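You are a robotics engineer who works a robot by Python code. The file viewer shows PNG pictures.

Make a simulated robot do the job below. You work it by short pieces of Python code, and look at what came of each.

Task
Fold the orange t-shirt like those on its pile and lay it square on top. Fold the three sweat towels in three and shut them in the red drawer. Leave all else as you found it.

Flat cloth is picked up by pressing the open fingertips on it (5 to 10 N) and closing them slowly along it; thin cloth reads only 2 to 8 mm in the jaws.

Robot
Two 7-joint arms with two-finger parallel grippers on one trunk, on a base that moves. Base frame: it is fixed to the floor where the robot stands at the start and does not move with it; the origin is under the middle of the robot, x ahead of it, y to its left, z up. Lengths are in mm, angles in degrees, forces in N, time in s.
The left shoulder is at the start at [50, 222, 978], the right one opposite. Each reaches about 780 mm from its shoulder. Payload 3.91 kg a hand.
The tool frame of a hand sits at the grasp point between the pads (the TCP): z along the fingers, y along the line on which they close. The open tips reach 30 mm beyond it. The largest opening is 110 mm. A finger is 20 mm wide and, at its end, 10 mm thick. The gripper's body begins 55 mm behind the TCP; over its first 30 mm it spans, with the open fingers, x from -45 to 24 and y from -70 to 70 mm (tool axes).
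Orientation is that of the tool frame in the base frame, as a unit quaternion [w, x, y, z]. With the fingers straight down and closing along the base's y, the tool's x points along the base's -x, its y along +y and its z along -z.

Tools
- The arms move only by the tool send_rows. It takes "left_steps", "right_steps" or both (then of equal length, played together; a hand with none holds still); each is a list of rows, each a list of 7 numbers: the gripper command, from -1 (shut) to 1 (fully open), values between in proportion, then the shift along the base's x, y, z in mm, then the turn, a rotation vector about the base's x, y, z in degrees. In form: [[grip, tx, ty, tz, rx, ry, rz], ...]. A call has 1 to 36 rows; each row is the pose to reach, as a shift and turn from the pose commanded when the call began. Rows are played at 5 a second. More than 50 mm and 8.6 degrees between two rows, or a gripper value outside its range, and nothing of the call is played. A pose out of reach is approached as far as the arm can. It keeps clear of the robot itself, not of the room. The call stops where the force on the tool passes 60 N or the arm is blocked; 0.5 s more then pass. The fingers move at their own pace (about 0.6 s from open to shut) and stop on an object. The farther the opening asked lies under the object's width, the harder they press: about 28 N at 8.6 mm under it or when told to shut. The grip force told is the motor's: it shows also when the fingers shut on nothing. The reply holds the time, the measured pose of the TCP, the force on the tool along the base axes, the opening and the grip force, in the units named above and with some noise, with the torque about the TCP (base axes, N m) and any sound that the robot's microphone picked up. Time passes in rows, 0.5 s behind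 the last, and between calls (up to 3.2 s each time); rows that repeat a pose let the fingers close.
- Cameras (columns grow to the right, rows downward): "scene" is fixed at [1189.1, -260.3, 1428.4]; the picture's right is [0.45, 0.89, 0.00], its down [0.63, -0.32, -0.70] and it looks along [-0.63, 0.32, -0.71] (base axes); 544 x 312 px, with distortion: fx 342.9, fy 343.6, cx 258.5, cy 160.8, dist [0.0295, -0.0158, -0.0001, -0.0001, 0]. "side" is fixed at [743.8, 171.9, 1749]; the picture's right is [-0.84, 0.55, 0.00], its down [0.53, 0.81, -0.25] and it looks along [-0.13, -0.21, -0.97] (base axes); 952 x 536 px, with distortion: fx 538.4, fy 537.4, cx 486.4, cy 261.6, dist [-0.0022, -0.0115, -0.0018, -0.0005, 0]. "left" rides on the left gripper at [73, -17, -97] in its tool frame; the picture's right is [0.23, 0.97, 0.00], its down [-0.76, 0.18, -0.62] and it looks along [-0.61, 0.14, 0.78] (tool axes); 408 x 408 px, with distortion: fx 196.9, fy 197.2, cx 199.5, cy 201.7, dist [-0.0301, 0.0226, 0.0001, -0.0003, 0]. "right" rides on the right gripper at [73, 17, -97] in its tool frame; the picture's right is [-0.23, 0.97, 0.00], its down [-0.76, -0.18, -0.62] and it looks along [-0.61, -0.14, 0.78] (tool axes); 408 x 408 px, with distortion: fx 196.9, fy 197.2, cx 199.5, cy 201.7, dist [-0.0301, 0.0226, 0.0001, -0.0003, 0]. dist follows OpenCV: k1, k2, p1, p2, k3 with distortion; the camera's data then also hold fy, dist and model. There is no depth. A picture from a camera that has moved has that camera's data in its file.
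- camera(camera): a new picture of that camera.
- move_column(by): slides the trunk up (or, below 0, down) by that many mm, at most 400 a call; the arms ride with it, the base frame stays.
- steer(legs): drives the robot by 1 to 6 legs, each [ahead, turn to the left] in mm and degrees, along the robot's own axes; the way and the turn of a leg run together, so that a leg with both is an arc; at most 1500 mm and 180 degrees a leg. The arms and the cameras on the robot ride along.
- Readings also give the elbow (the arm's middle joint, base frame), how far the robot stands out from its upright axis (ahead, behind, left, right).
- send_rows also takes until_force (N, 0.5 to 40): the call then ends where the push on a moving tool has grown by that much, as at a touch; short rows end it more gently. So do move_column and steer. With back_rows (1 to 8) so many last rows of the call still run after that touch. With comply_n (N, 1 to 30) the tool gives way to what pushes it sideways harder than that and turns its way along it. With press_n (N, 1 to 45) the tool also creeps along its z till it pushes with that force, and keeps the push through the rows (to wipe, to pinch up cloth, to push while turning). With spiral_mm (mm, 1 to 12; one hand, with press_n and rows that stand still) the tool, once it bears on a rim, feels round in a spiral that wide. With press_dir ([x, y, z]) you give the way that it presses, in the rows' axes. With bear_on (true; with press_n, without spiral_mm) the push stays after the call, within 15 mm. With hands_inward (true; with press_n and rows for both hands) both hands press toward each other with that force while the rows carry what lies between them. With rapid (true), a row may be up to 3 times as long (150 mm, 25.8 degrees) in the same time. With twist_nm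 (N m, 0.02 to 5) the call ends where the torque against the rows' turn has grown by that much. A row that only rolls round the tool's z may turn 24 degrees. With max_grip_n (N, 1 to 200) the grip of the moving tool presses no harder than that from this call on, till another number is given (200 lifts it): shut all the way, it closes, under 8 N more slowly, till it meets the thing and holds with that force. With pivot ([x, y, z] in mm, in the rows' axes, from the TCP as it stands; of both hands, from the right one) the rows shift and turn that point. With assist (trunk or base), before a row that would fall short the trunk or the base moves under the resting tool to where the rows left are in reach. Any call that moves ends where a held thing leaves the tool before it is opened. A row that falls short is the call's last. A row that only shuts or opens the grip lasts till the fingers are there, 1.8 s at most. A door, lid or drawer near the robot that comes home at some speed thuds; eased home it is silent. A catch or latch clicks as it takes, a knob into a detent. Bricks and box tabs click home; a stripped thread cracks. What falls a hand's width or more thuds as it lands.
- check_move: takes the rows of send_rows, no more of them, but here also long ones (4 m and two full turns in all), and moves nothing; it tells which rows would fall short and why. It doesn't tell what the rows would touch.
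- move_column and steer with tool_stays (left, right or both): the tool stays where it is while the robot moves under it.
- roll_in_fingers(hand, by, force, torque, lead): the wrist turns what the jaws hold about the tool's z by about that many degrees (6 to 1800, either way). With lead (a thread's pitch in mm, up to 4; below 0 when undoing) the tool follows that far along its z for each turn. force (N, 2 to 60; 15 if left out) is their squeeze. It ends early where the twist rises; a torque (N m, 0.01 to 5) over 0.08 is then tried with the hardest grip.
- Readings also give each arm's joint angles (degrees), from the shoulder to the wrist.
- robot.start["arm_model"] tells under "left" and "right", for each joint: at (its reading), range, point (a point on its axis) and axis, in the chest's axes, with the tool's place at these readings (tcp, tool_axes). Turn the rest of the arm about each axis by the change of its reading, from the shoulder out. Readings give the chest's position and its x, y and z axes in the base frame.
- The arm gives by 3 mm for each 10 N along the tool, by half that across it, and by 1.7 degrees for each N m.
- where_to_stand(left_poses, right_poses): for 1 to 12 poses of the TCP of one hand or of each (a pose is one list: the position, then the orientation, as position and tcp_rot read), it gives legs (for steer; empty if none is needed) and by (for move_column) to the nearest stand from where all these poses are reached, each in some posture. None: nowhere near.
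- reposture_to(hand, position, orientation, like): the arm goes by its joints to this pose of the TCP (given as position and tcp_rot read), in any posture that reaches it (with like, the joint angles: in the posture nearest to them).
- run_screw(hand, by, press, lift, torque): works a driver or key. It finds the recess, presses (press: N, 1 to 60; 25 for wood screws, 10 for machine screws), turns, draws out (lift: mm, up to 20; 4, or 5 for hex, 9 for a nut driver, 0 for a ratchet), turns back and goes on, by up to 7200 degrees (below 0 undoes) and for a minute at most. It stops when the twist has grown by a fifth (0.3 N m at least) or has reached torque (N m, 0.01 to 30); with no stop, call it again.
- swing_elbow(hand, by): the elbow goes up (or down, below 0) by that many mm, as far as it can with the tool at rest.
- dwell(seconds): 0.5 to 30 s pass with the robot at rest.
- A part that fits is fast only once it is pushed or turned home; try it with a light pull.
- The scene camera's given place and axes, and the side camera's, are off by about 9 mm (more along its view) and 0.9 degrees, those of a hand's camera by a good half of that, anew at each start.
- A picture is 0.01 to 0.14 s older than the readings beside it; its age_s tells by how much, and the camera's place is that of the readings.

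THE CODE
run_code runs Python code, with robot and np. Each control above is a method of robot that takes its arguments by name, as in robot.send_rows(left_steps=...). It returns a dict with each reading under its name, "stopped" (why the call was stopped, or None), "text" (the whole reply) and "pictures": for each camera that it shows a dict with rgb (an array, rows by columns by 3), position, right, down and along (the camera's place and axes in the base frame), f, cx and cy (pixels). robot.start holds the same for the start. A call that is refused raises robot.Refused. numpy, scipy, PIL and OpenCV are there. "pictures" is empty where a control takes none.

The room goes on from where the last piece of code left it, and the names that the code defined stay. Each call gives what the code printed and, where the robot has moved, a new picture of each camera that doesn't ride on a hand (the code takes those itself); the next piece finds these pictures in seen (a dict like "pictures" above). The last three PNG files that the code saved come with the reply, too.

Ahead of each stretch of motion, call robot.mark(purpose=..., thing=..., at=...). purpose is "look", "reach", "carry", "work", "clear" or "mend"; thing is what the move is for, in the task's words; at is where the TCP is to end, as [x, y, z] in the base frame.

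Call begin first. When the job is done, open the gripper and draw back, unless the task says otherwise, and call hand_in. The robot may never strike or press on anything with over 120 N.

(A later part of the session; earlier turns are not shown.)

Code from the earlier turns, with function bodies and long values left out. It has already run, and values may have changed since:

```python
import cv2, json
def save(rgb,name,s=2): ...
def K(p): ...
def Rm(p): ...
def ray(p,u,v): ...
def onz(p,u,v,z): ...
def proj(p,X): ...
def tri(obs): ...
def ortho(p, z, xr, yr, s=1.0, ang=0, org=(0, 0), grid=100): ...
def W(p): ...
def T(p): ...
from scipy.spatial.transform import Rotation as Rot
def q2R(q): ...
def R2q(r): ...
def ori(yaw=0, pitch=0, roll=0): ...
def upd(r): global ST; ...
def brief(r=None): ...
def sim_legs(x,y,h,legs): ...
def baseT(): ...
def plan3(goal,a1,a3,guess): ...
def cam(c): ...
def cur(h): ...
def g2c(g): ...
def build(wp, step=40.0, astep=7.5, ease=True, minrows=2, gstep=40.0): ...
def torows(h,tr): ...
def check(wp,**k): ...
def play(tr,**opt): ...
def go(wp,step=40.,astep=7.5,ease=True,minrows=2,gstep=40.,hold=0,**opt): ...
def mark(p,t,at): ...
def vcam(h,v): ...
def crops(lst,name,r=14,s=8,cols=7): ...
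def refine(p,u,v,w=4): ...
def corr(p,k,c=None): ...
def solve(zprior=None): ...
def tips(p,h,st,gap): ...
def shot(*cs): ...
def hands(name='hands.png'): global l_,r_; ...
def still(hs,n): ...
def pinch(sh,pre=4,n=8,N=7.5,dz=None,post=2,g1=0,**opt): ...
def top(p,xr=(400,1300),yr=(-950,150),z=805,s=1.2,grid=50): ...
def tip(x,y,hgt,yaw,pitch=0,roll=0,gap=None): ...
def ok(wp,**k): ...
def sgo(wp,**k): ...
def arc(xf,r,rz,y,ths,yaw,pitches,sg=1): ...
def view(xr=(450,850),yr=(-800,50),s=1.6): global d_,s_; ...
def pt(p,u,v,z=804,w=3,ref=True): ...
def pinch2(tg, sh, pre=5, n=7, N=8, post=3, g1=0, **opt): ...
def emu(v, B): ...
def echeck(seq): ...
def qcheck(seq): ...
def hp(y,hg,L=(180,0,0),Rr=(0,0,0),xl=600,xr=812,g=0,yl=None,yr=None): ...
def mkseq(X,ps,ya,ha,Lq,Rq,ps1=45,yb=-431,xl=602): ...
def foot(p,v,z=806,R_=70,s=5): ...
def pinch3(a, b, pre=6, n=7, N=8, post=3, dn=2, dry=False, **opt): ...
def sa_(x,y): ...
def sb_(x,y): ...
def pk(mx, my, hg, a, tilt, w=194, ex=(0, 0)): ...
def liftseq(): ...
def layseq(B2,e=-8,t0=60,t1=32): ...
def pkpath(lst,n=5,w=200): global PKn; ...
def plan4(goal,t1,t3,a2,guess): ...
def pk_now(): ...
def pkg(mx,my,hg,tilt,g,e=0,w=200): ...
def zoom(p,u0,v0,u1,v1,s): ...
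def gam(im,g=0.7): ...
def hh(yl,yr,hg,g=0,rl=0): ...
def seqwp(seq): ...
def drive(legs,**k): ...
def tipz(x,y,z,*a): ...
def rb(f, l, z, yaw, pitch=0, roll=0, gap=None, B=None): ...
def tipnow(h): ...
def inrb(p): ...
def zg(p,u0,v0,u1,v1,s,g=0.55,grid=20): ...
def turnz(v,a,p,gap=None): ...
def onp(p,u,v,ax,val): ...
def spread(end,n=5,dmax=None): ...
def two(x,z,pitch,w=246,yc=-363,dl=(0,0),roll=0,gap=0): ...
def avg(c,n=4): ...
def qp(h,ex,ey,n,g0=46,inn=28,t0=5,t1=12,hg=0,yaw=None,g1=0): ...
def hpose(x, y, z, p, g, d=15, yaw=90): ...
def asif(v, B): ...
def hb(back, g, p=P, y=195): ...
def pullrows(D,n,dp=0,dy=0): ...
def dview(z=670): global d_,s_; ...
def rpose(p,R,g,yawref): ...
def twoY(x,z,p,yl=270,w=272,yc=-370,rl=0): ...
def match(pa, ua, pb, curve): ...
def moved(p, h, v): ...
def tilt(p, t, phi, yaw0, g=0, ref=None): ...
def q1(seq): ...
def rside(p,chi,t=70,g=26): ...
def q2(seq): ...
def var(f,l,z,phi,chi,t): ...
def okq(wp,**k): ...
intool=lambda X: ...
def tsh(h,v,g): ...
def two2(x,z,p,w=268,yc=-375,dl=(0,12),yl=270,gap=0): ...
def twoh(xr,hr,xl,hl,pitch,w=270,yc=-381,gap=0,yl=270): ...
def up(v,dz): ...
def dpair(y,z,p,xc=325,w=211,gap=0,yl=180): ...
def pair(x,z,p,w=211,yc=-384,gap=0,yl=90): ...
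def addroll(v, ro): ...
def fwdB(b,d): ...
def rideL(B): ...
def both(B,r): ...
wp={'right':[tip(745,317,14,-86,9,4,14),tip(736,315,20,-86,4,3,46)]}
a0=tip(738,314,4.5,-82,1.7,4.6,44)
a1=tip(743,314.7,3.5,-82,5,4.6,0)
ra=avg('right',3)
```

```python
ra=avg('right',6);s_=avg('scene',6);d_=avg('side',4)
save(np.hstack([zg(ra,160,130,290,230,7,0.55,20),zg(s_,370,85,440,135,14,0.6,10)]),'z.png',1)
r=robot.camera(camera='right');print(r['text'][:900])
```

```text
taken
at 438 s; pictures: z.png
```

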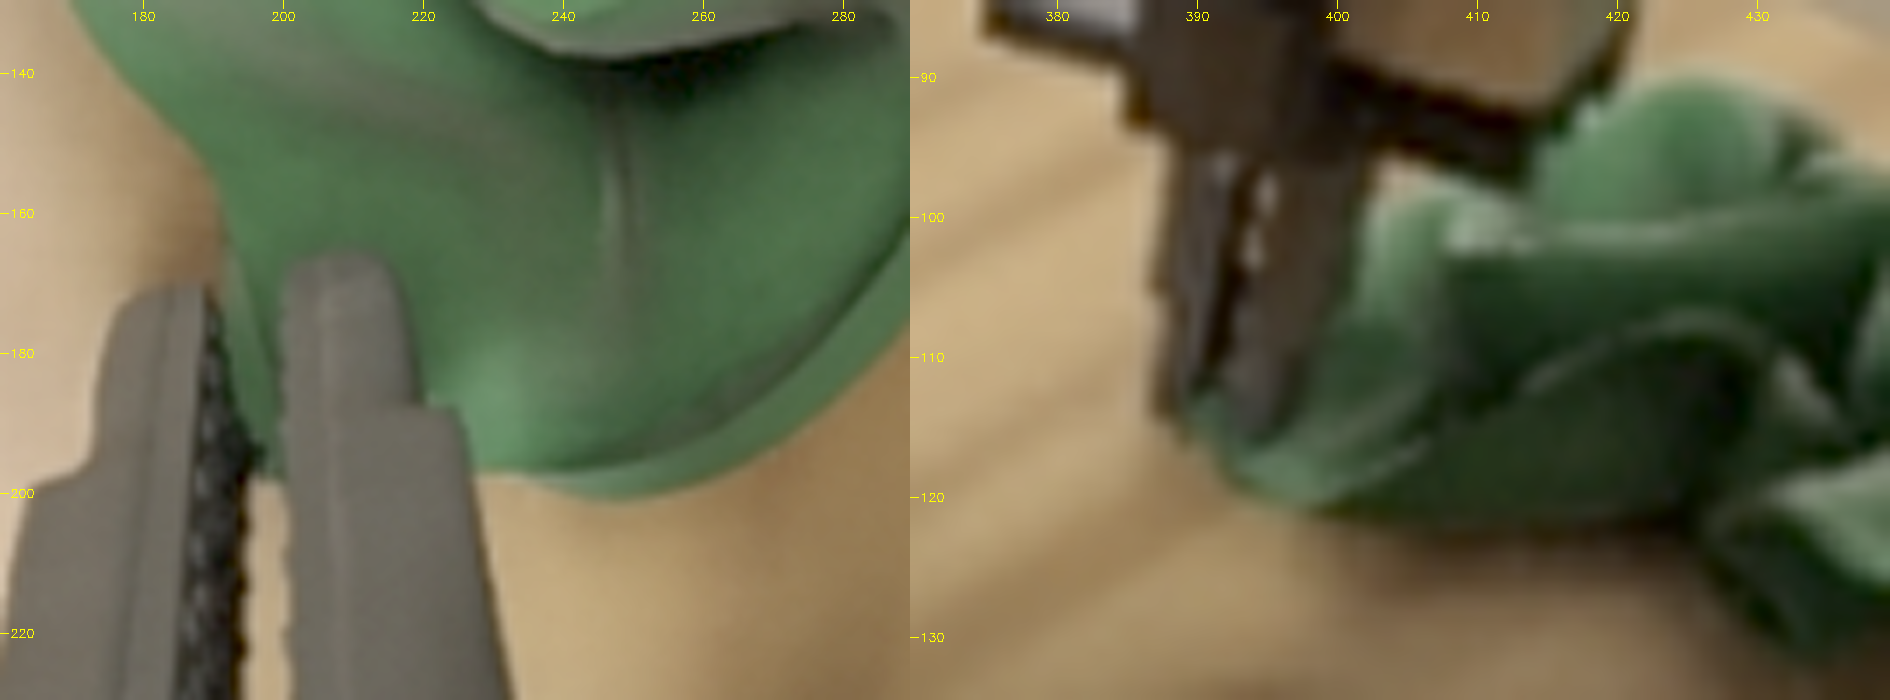

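```python
wp={'right':[tip(741,312,10,-82,7,5,0),tip(735,295,26,-84,12,5,0)]}
mark('carry','green sweat towel',wp['right'][-1])
r=sgo(wp,step=9)
ra=avg('right',3);save(ra['rgb'],'r.png',2.5)
```

```text
5 rows: every row is in reach
t=439.3 stopped=None
 left: T=[-59.8  97.8 994.1] F=[ 0.3  0.6 -0.9] gap=45.2 gf=0.0 q=[80, 85, -80, 127, -96, 84, -48] elb=[-241. -154. 1180.]
 right: T=[730.3 290.4 852.3] F=[-0.8  1.5 -0.7] gap=3.2 gf=28.1 q=[84, 43, -114, 51, -89, 62, 5] elb=[ 692.    9. 1152.]
 base T=[ 271.6 -259.4] hd=88.8 chest z=1184.8 out=[650.0, 290.0, 580.0, 490.0]
at 439 s; pictures: scene, side, r.png
```

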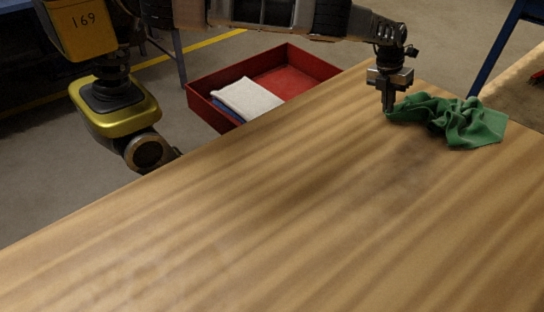

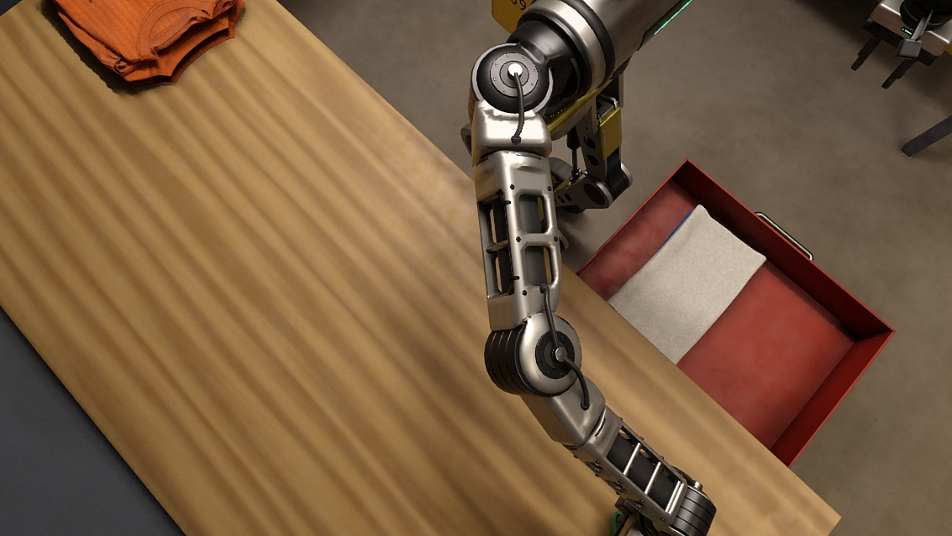

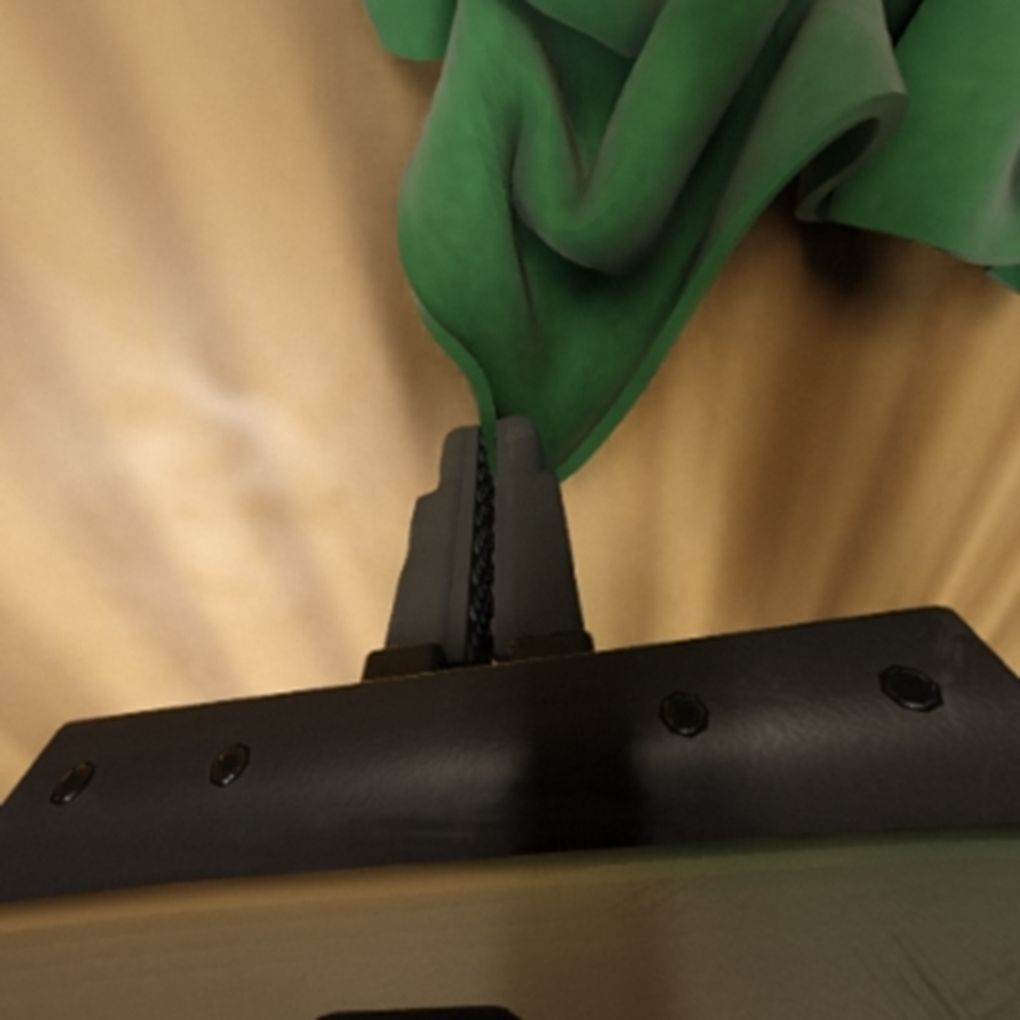

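```python
wp={'right':[tip(728,220,32,-88,16,2,0),tip(738,60,34,-90,20,0,0),tip(765,-130,34,-90,22,0,0)]}
mark('carry','green sweat towel',wp['right'][-1])
r=sgo(wp,step=32)
view(xr=(480,1100),yr=(-250,560),s=1.3)
```

```text
15 rows: every row is in reach
t=442.8 stopped=None
 left: T=[-59.8  97.8 994. ] F=[-1.2  0.9 -1.4] gap=45.2 gf=0.1 q=[80, 85, -80, 127, -96, 84, -48] elb=[-241. -154. 1180.]
 right: T=[ 753.6 -129.9  863.9] F=[-0.1  1.9 -0.2] gap=3.1 gf=27.8 q=[80, 121, -124, 138, -142, 69, 32] elb=[ 758. -357. 1198.]
 base T=[ 271.6 -259.4] hd=88.8 chest z=1185.0 out=[400.0, 290.0, 580.0, 550.0]
at 444 s; pictures: scene, side, hands.png, top.png
```

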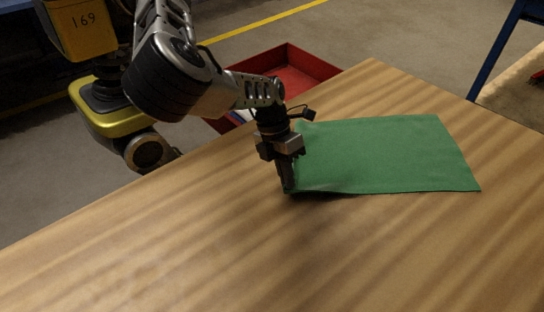

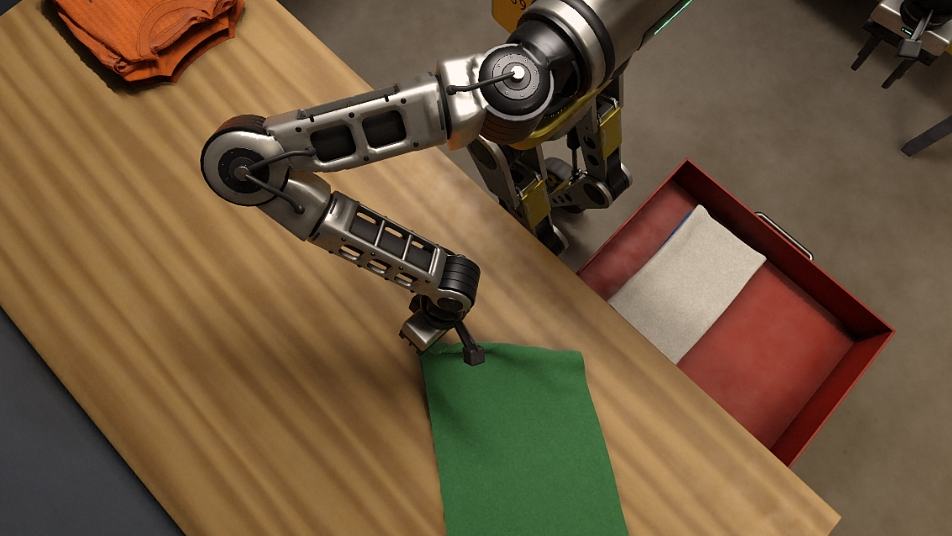

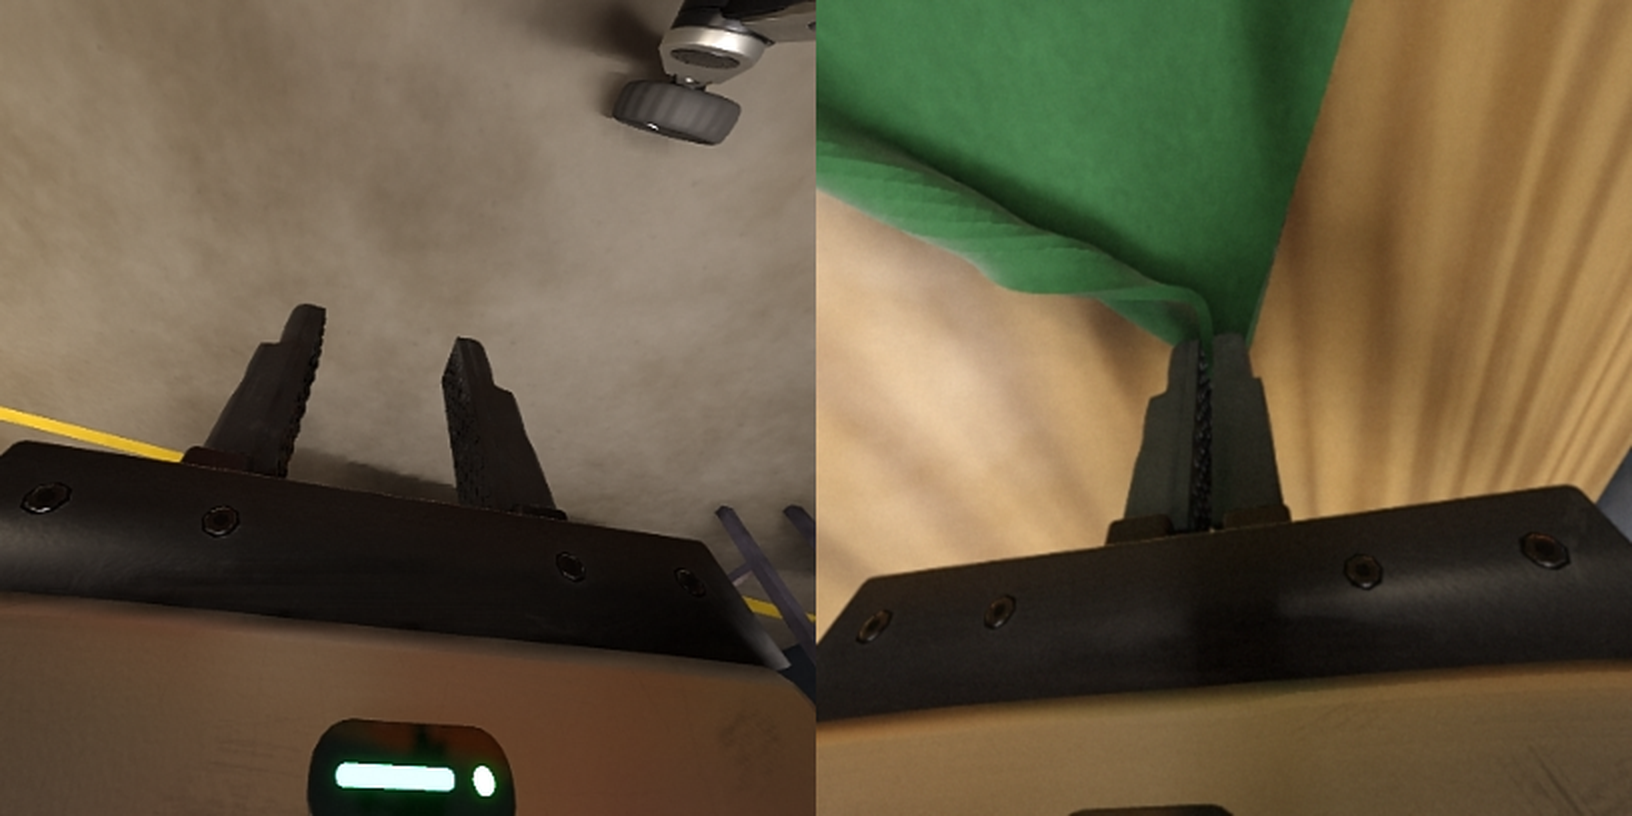

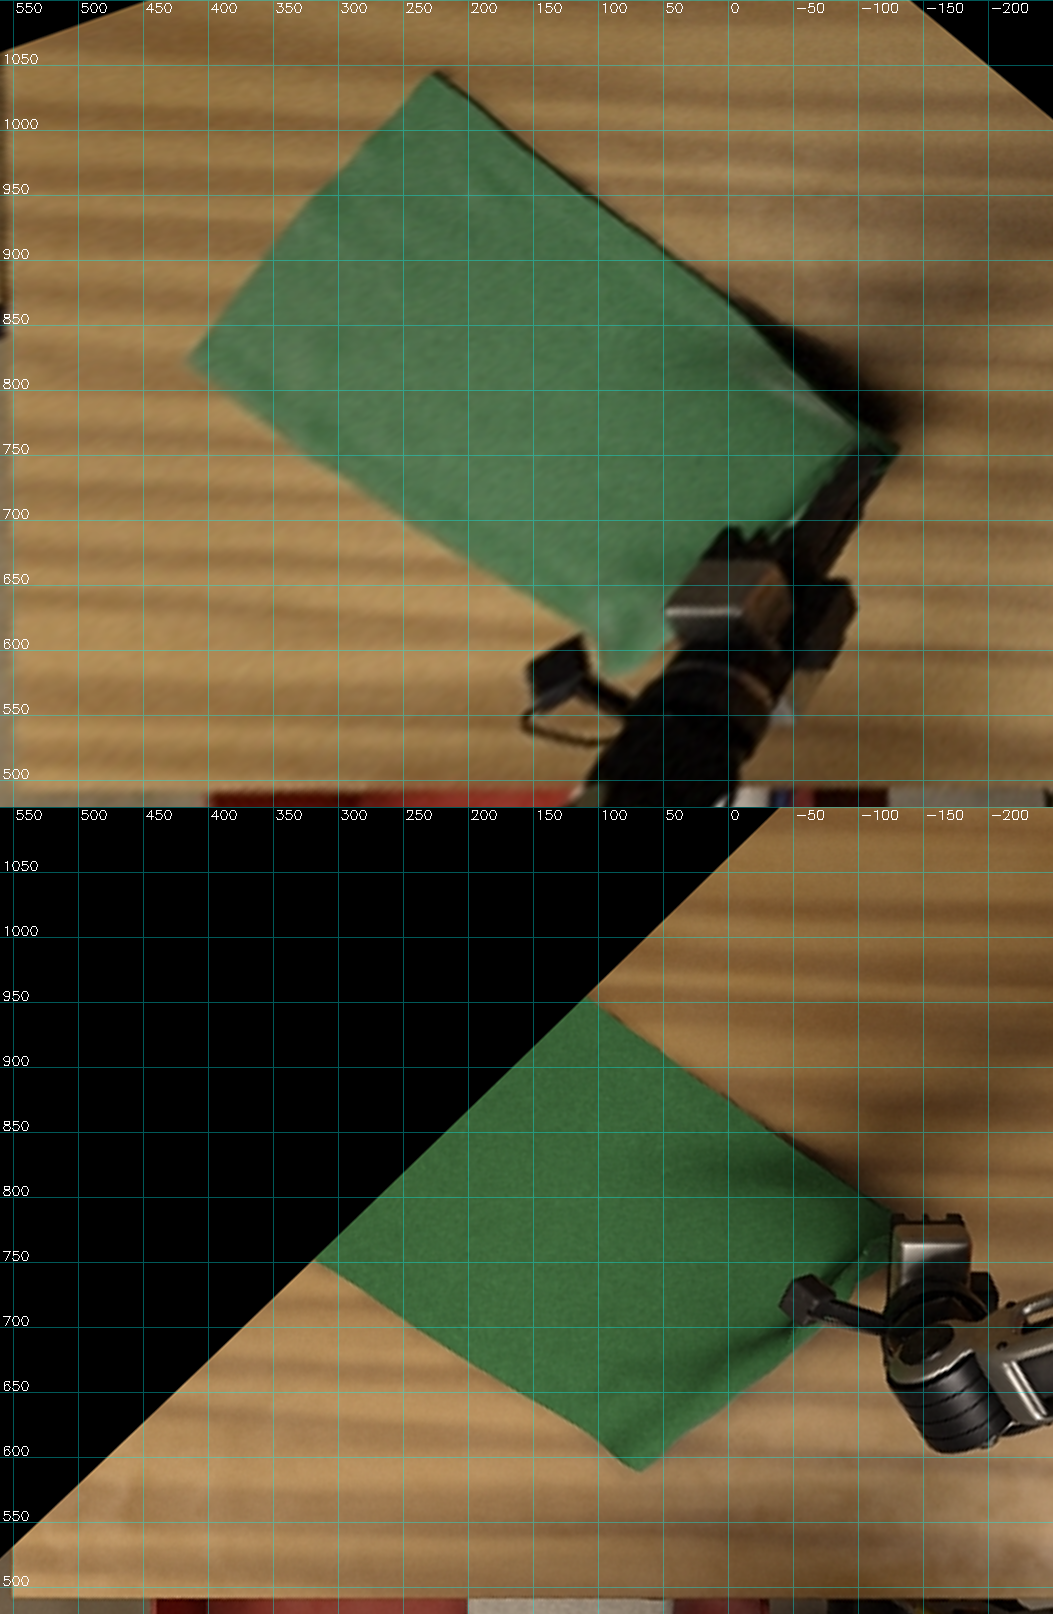

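```python
s_=avg('scene',8);d_=avg('side',6);ra=avg('right',4)
save(np.hstack([zg(d_,510,320,610,400,9,0.55,10),zg(s_,285,105,335,149,720/44,0.6,10)[:720]]),'z.png',1)
save(zg(ra,0,30,230,200,6,0.6,20),'z2.png',1)
```

```text
at 444 s; pictures: z.png, z2.png
```

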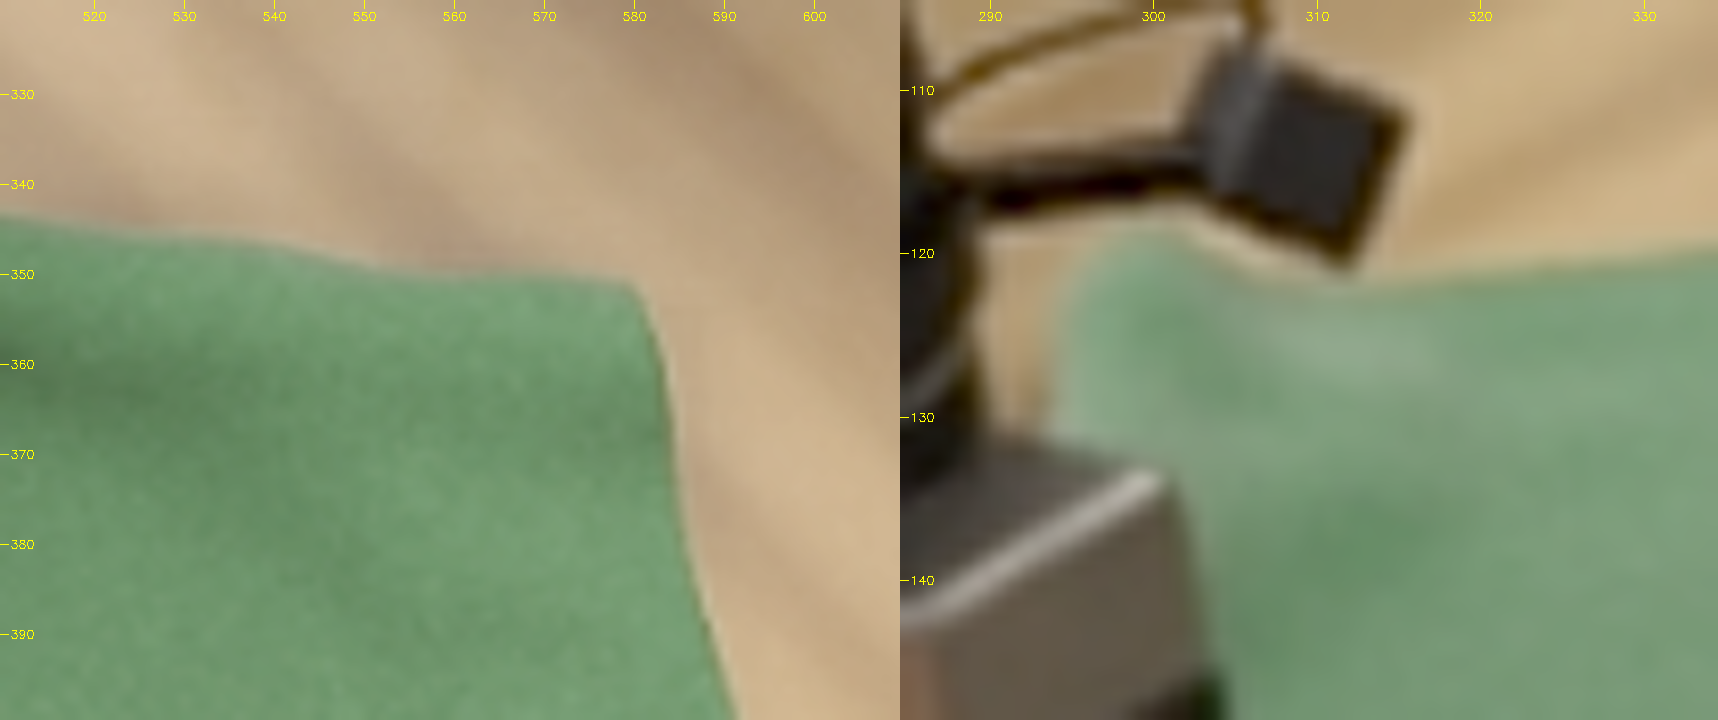

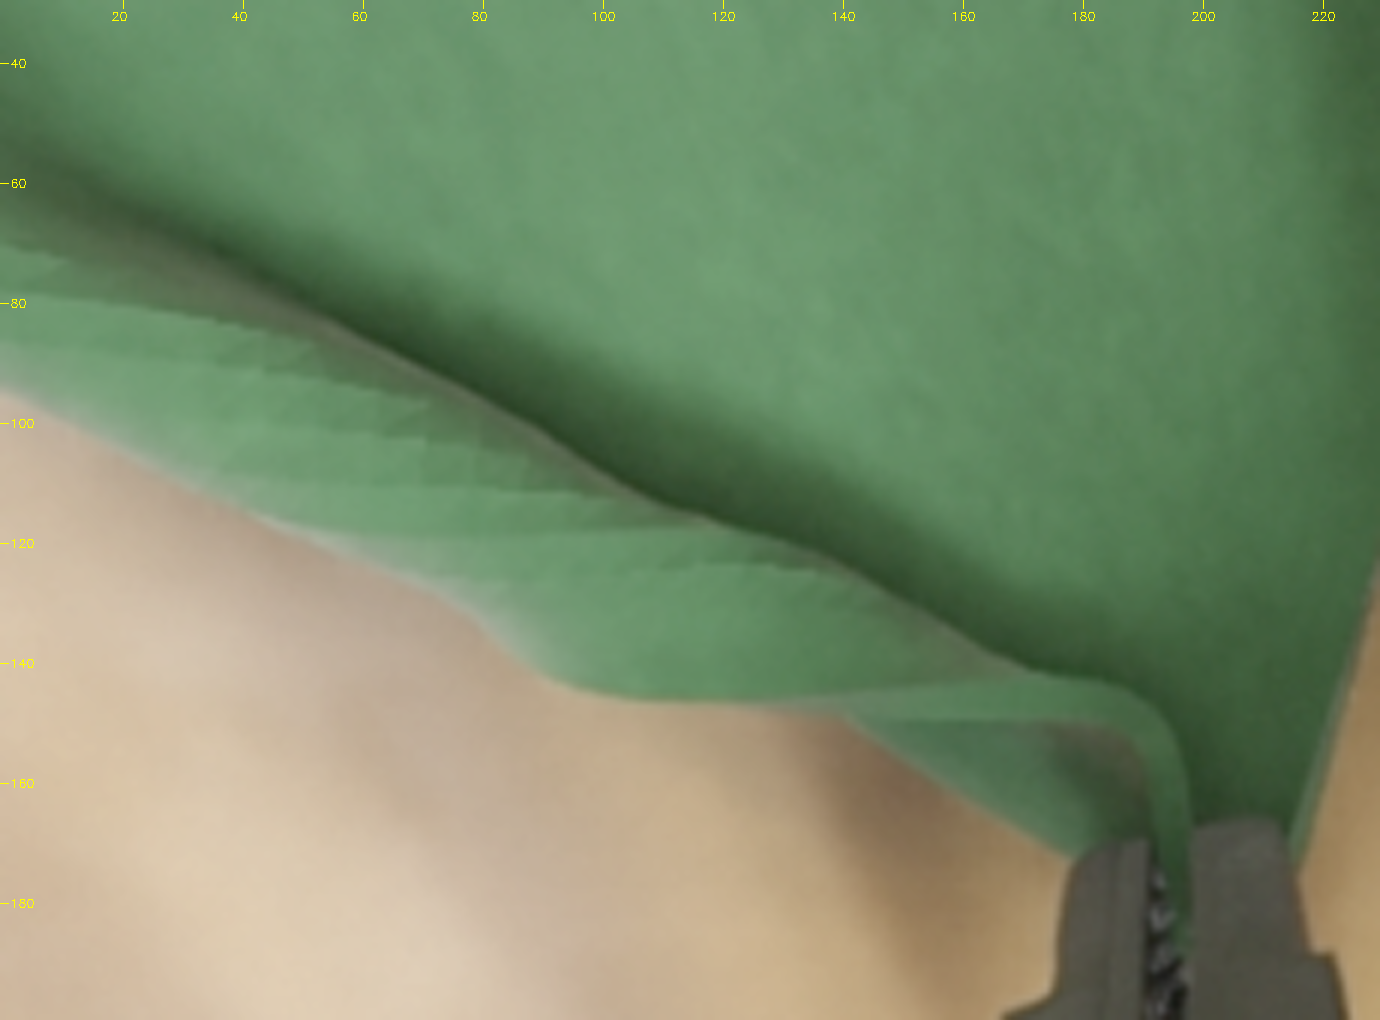

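```python
b=baseT();B2=fwdB(b,-48);B3=(B2[0]+14,B2[1]+14,0);print(b,B2,B3)
Lf=tipz(640,45,965,90,8,0,46)
Rc=list(cur('right'))
s=[both(B2,Rc)]+[both((B2[0]+k*(B3[0]-B2[0]),B2[1]+k*(B3[1]-B2[1]),B2[2]*(1-k)),Rc) for k in (0.2,0.4,0.6,0.8,1)]
res=q2(s);print(res)
if res=='ok':
    mark('carry','green sweat towel',Rc)
    r=drive([[-48,0],[22,-b[2]]],tool_stays='right')
    print(r['text'][:300]);print(cur('left'),cur('right'))
    view(xr=(480,1100),yr=(-250,560),s=1.3)
```

```text
[ 271.6 -259.4   88.8] (np.float64(270.5811660222725), np.float64(-307.4210941499321), np.float64(88.8)) (np.float64(284.5811660222725), np.float64(-293.4210941499321), 0)
ok
t=457.6 stopped=None
 left: T=[633.8  51.4 994.2] F=[ 2.2  0.5 -1.2] gap=45.2 gf=0.1 q=[80, 85, -80, 127, -96, 85, -48] elb=[ 377.  226. 1179.]
 right: T=[ 751.1 -125.1  863.9] F=[-1.8  0.5  0.1] gap=3.1 gf=27.5 q=[79, -20, -108, 55, -114, 70, -5] elb=[ 604. -390. 1125.]
 base T=[ 284.  -289.3] hd=0.5 chest z=1183.9 out=[500.0, 290.0, 580.0, 290.0]
t: 457.6
left_position: [607.6, 187.4, 994.2]
left_tcp_rot: [-0.057, 0.781, -0.621, 0.043]
left_force: [2.0, 1.0, -1.2]
left_moment: [0.16, 0.3, 0.19]
left_finger_gap: 45.2
left_grip_force: 0.1
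left_joint angles: [79.6, 85.0, -79.6, 126.9, -96.2, 84.6, -48.0]
left_elbow: [319.0, 302.0, 1179.0]
right
[633.8  51.4 994.2  90.5   8.2   0.3  46. ] [ 751.1 -125.1  863.9  -89.6   22.2   -0.3    0. ]
at 458 s; pictures: scene, side, hands.png, top.png
```

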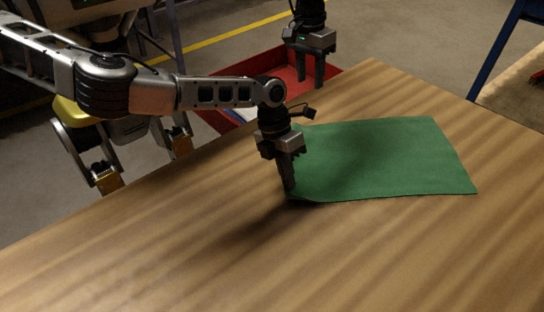

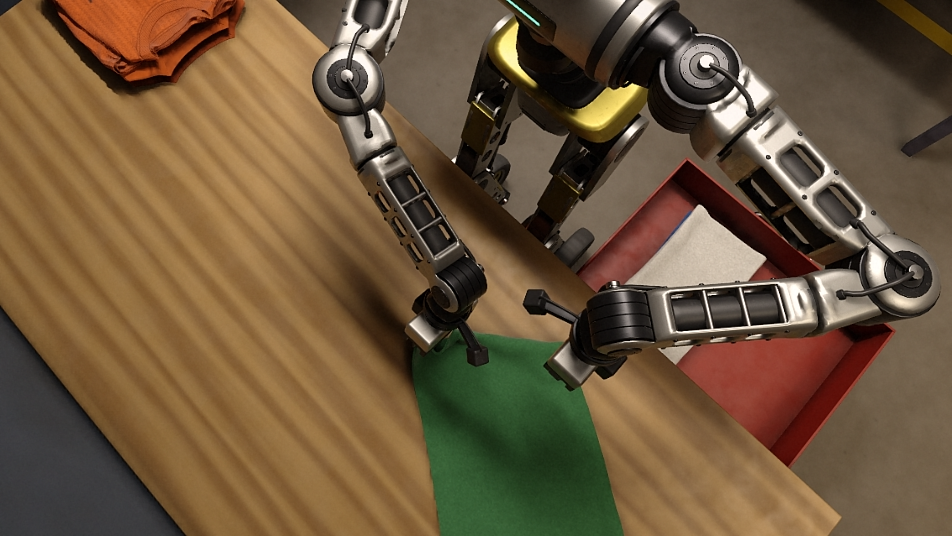

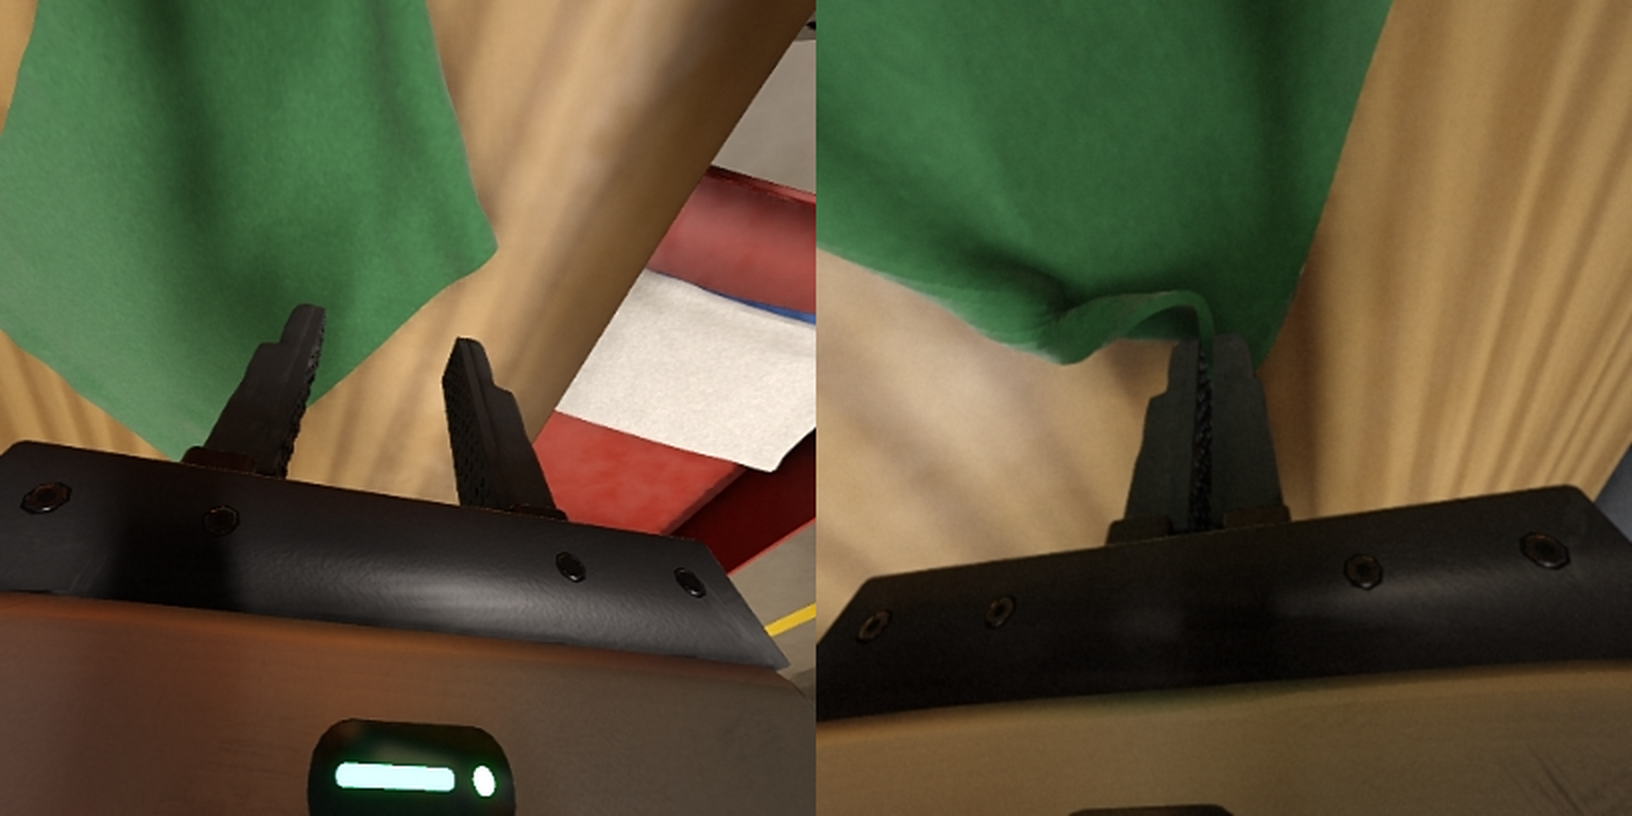

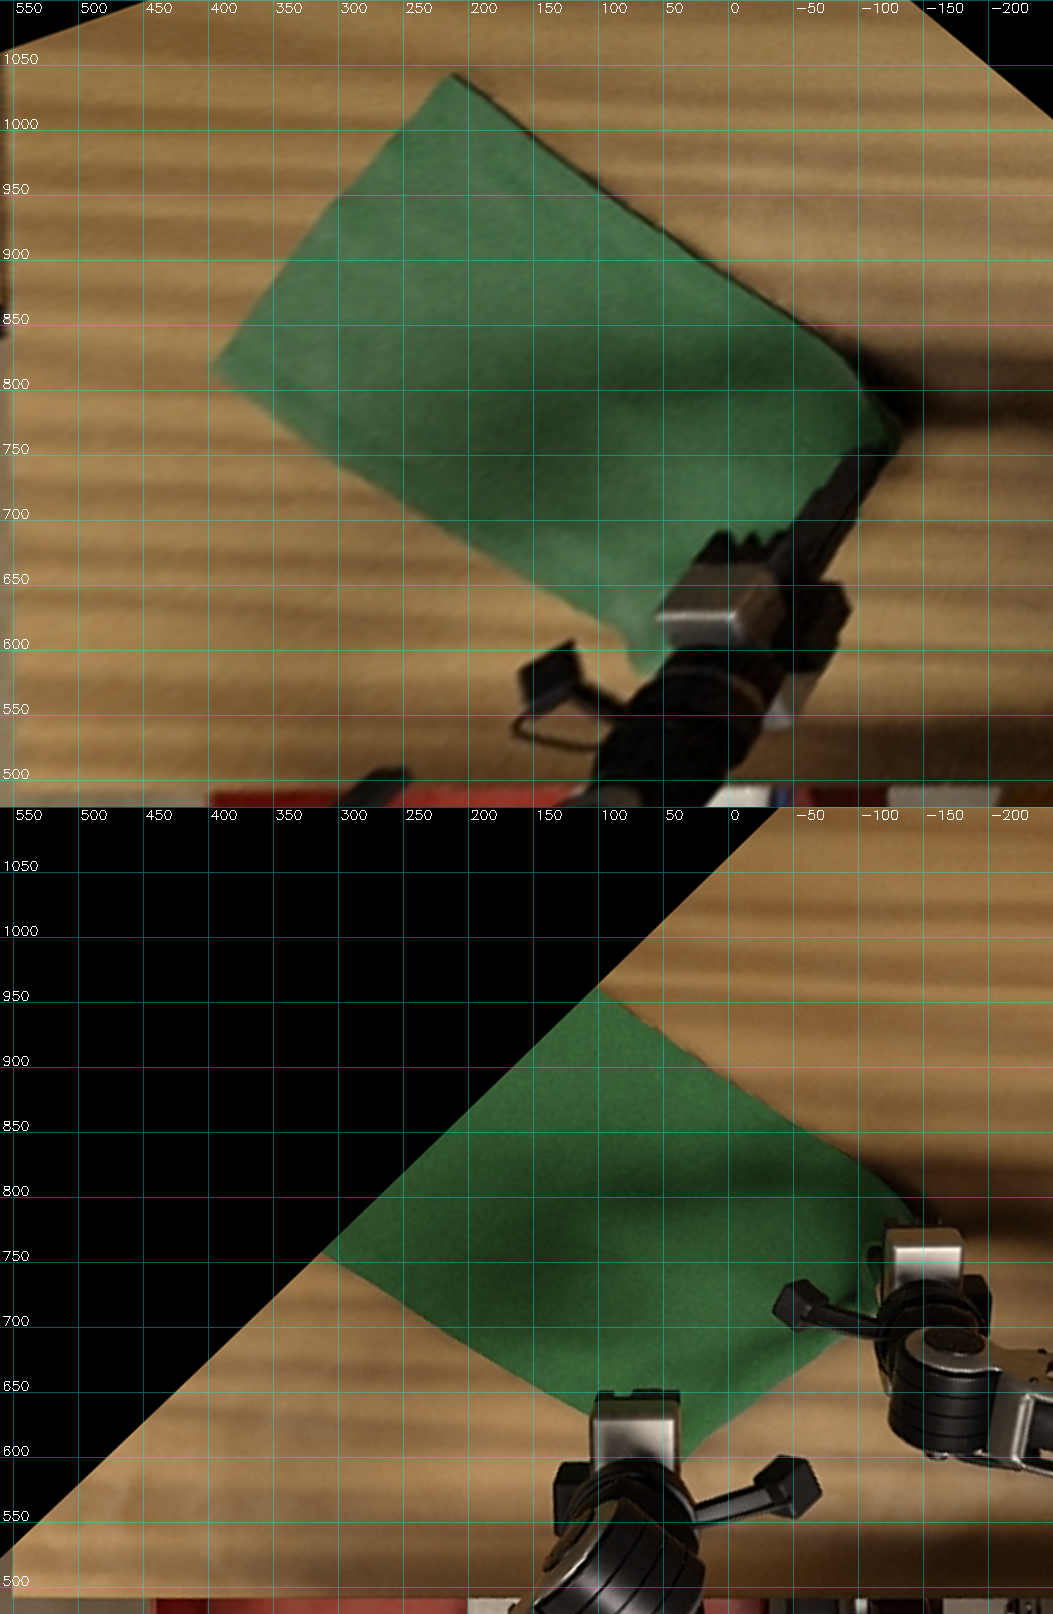

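```python
yc=-312
Lnow=list(cur('left'))
lift=[tipz(765,-200,1000,-90,26,0,0),tipz(765,-290,1200,-90,32,0,0)]
def lside(p,chi,t=70,g=26):
    # mirror of rside: fingers point along azimuth chi (deg, table frame), t from straight down; camera on top
    R=Rot.from_euler('z',chi+90,degrees=True)*Rot.from_euler('x',-t,degrees=True)*Rot.from_euler('z',90,degrees=True)
    return rpose(p,R,g,90+(chi+90)*0.9)
def chk(seq,dz=0): return q2([(None,{h:up(v,dz) for h,v in d.items()}) for d in seq])
s0=[{'left':Lnow,'right':lift[0]},{'left':Lnow,'right':lift[1]}]
print(chk(s0))
for chi in (-90,-60,-30):
  for t in (50,65):
    g=lside((700,-200,950),chi,t)
    s=s0+[{'left':g,'right':lift[1]}]
    topp=[two2(x,z,p,268,yc,(0,0),90) for x,z,p in [(700,1200,15),(550,1286,0),(572,1254,0),(634,1216,0),(724,1157,8),(826,1062,15),(924,958,26),(990,860,35)]]
    print(chi,t,chk(s),'|',chk(s+topp[:1]),'|',chk(s+topp[:2]),'|',chk(s+topp),'| up45',chk(s+topp,-45))
```

```text
ok
-90 50 ok | ok | ok | ok | up45 ok
-90 65 ok | ok | ok | ok | up45 ok
-60 50 ok | ok | ok | ok | up45 ok
-60 65 ok | ok | ok | ok | up45 ok
-30 50 ok | ok | ok | ok | up45 ok
-30 65 ok | ok | ok | ok | up45 ok
at 458 s; pictures: scene, side
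```

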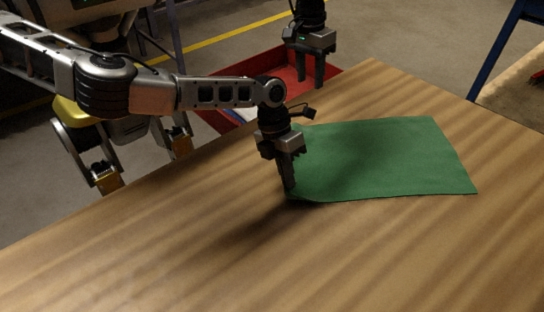

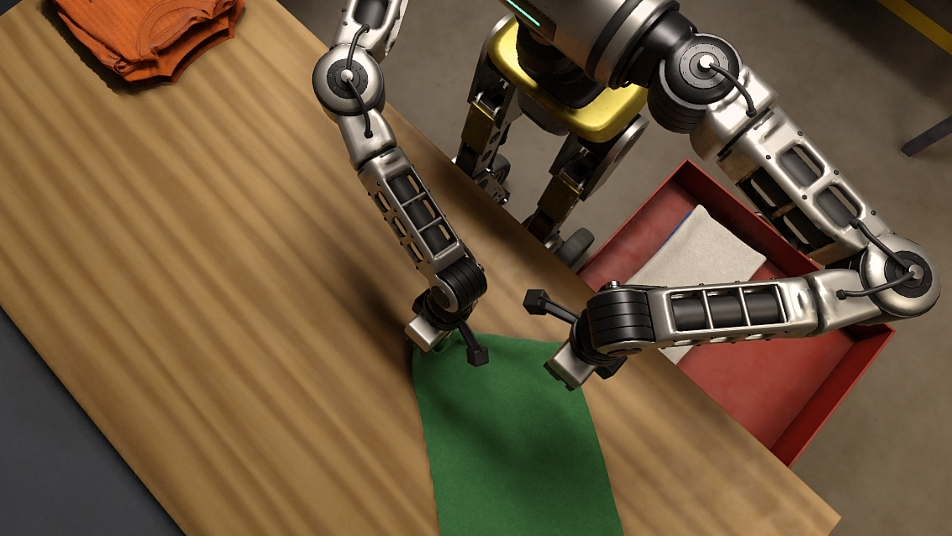

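```python
lift=[tipz(765,-195,990,-90,24,0,0),tipz(765,-290,1200,-90,28,0,0)]
mark('work','green sweat towel',lift[-1])
r=sgo({'right':lift},step=36)
hands();d_,s_=avg('side',2),avg('scene',3)
save(np.hstack([zg(s_,130,0,430,220,3,0.7,20),zg(d_,330,200,630,420,3,0.7,20)]),'z.png',1)
```

```text
13 rows: every row is in reach
t=460.7 stopped=None
 left: T=[634.   51.4 994.1] F=[ 1.8  0.3 -1.1] gap=45.2 gf=0.1 q=[80, 85, -80, 127, -96, 85, -48] elb=[ 377.  226. 1179.]
 right: T=[ 751.1 -290.2 1226.6] F=[-1.7  0.3 -2.7] gap=3.1 gf=28.4 q=[116, 14, -82, 89, -92, 98, -14] elb=[ 602. -562. 1317.]
 base T=[ 284.  -289.3] hd=0.5 chest z=1183.8 out=[490.0, 290.0, 580.0, 330.0]
at 462 s; pictures: scene, side, hands.png, z.png
```

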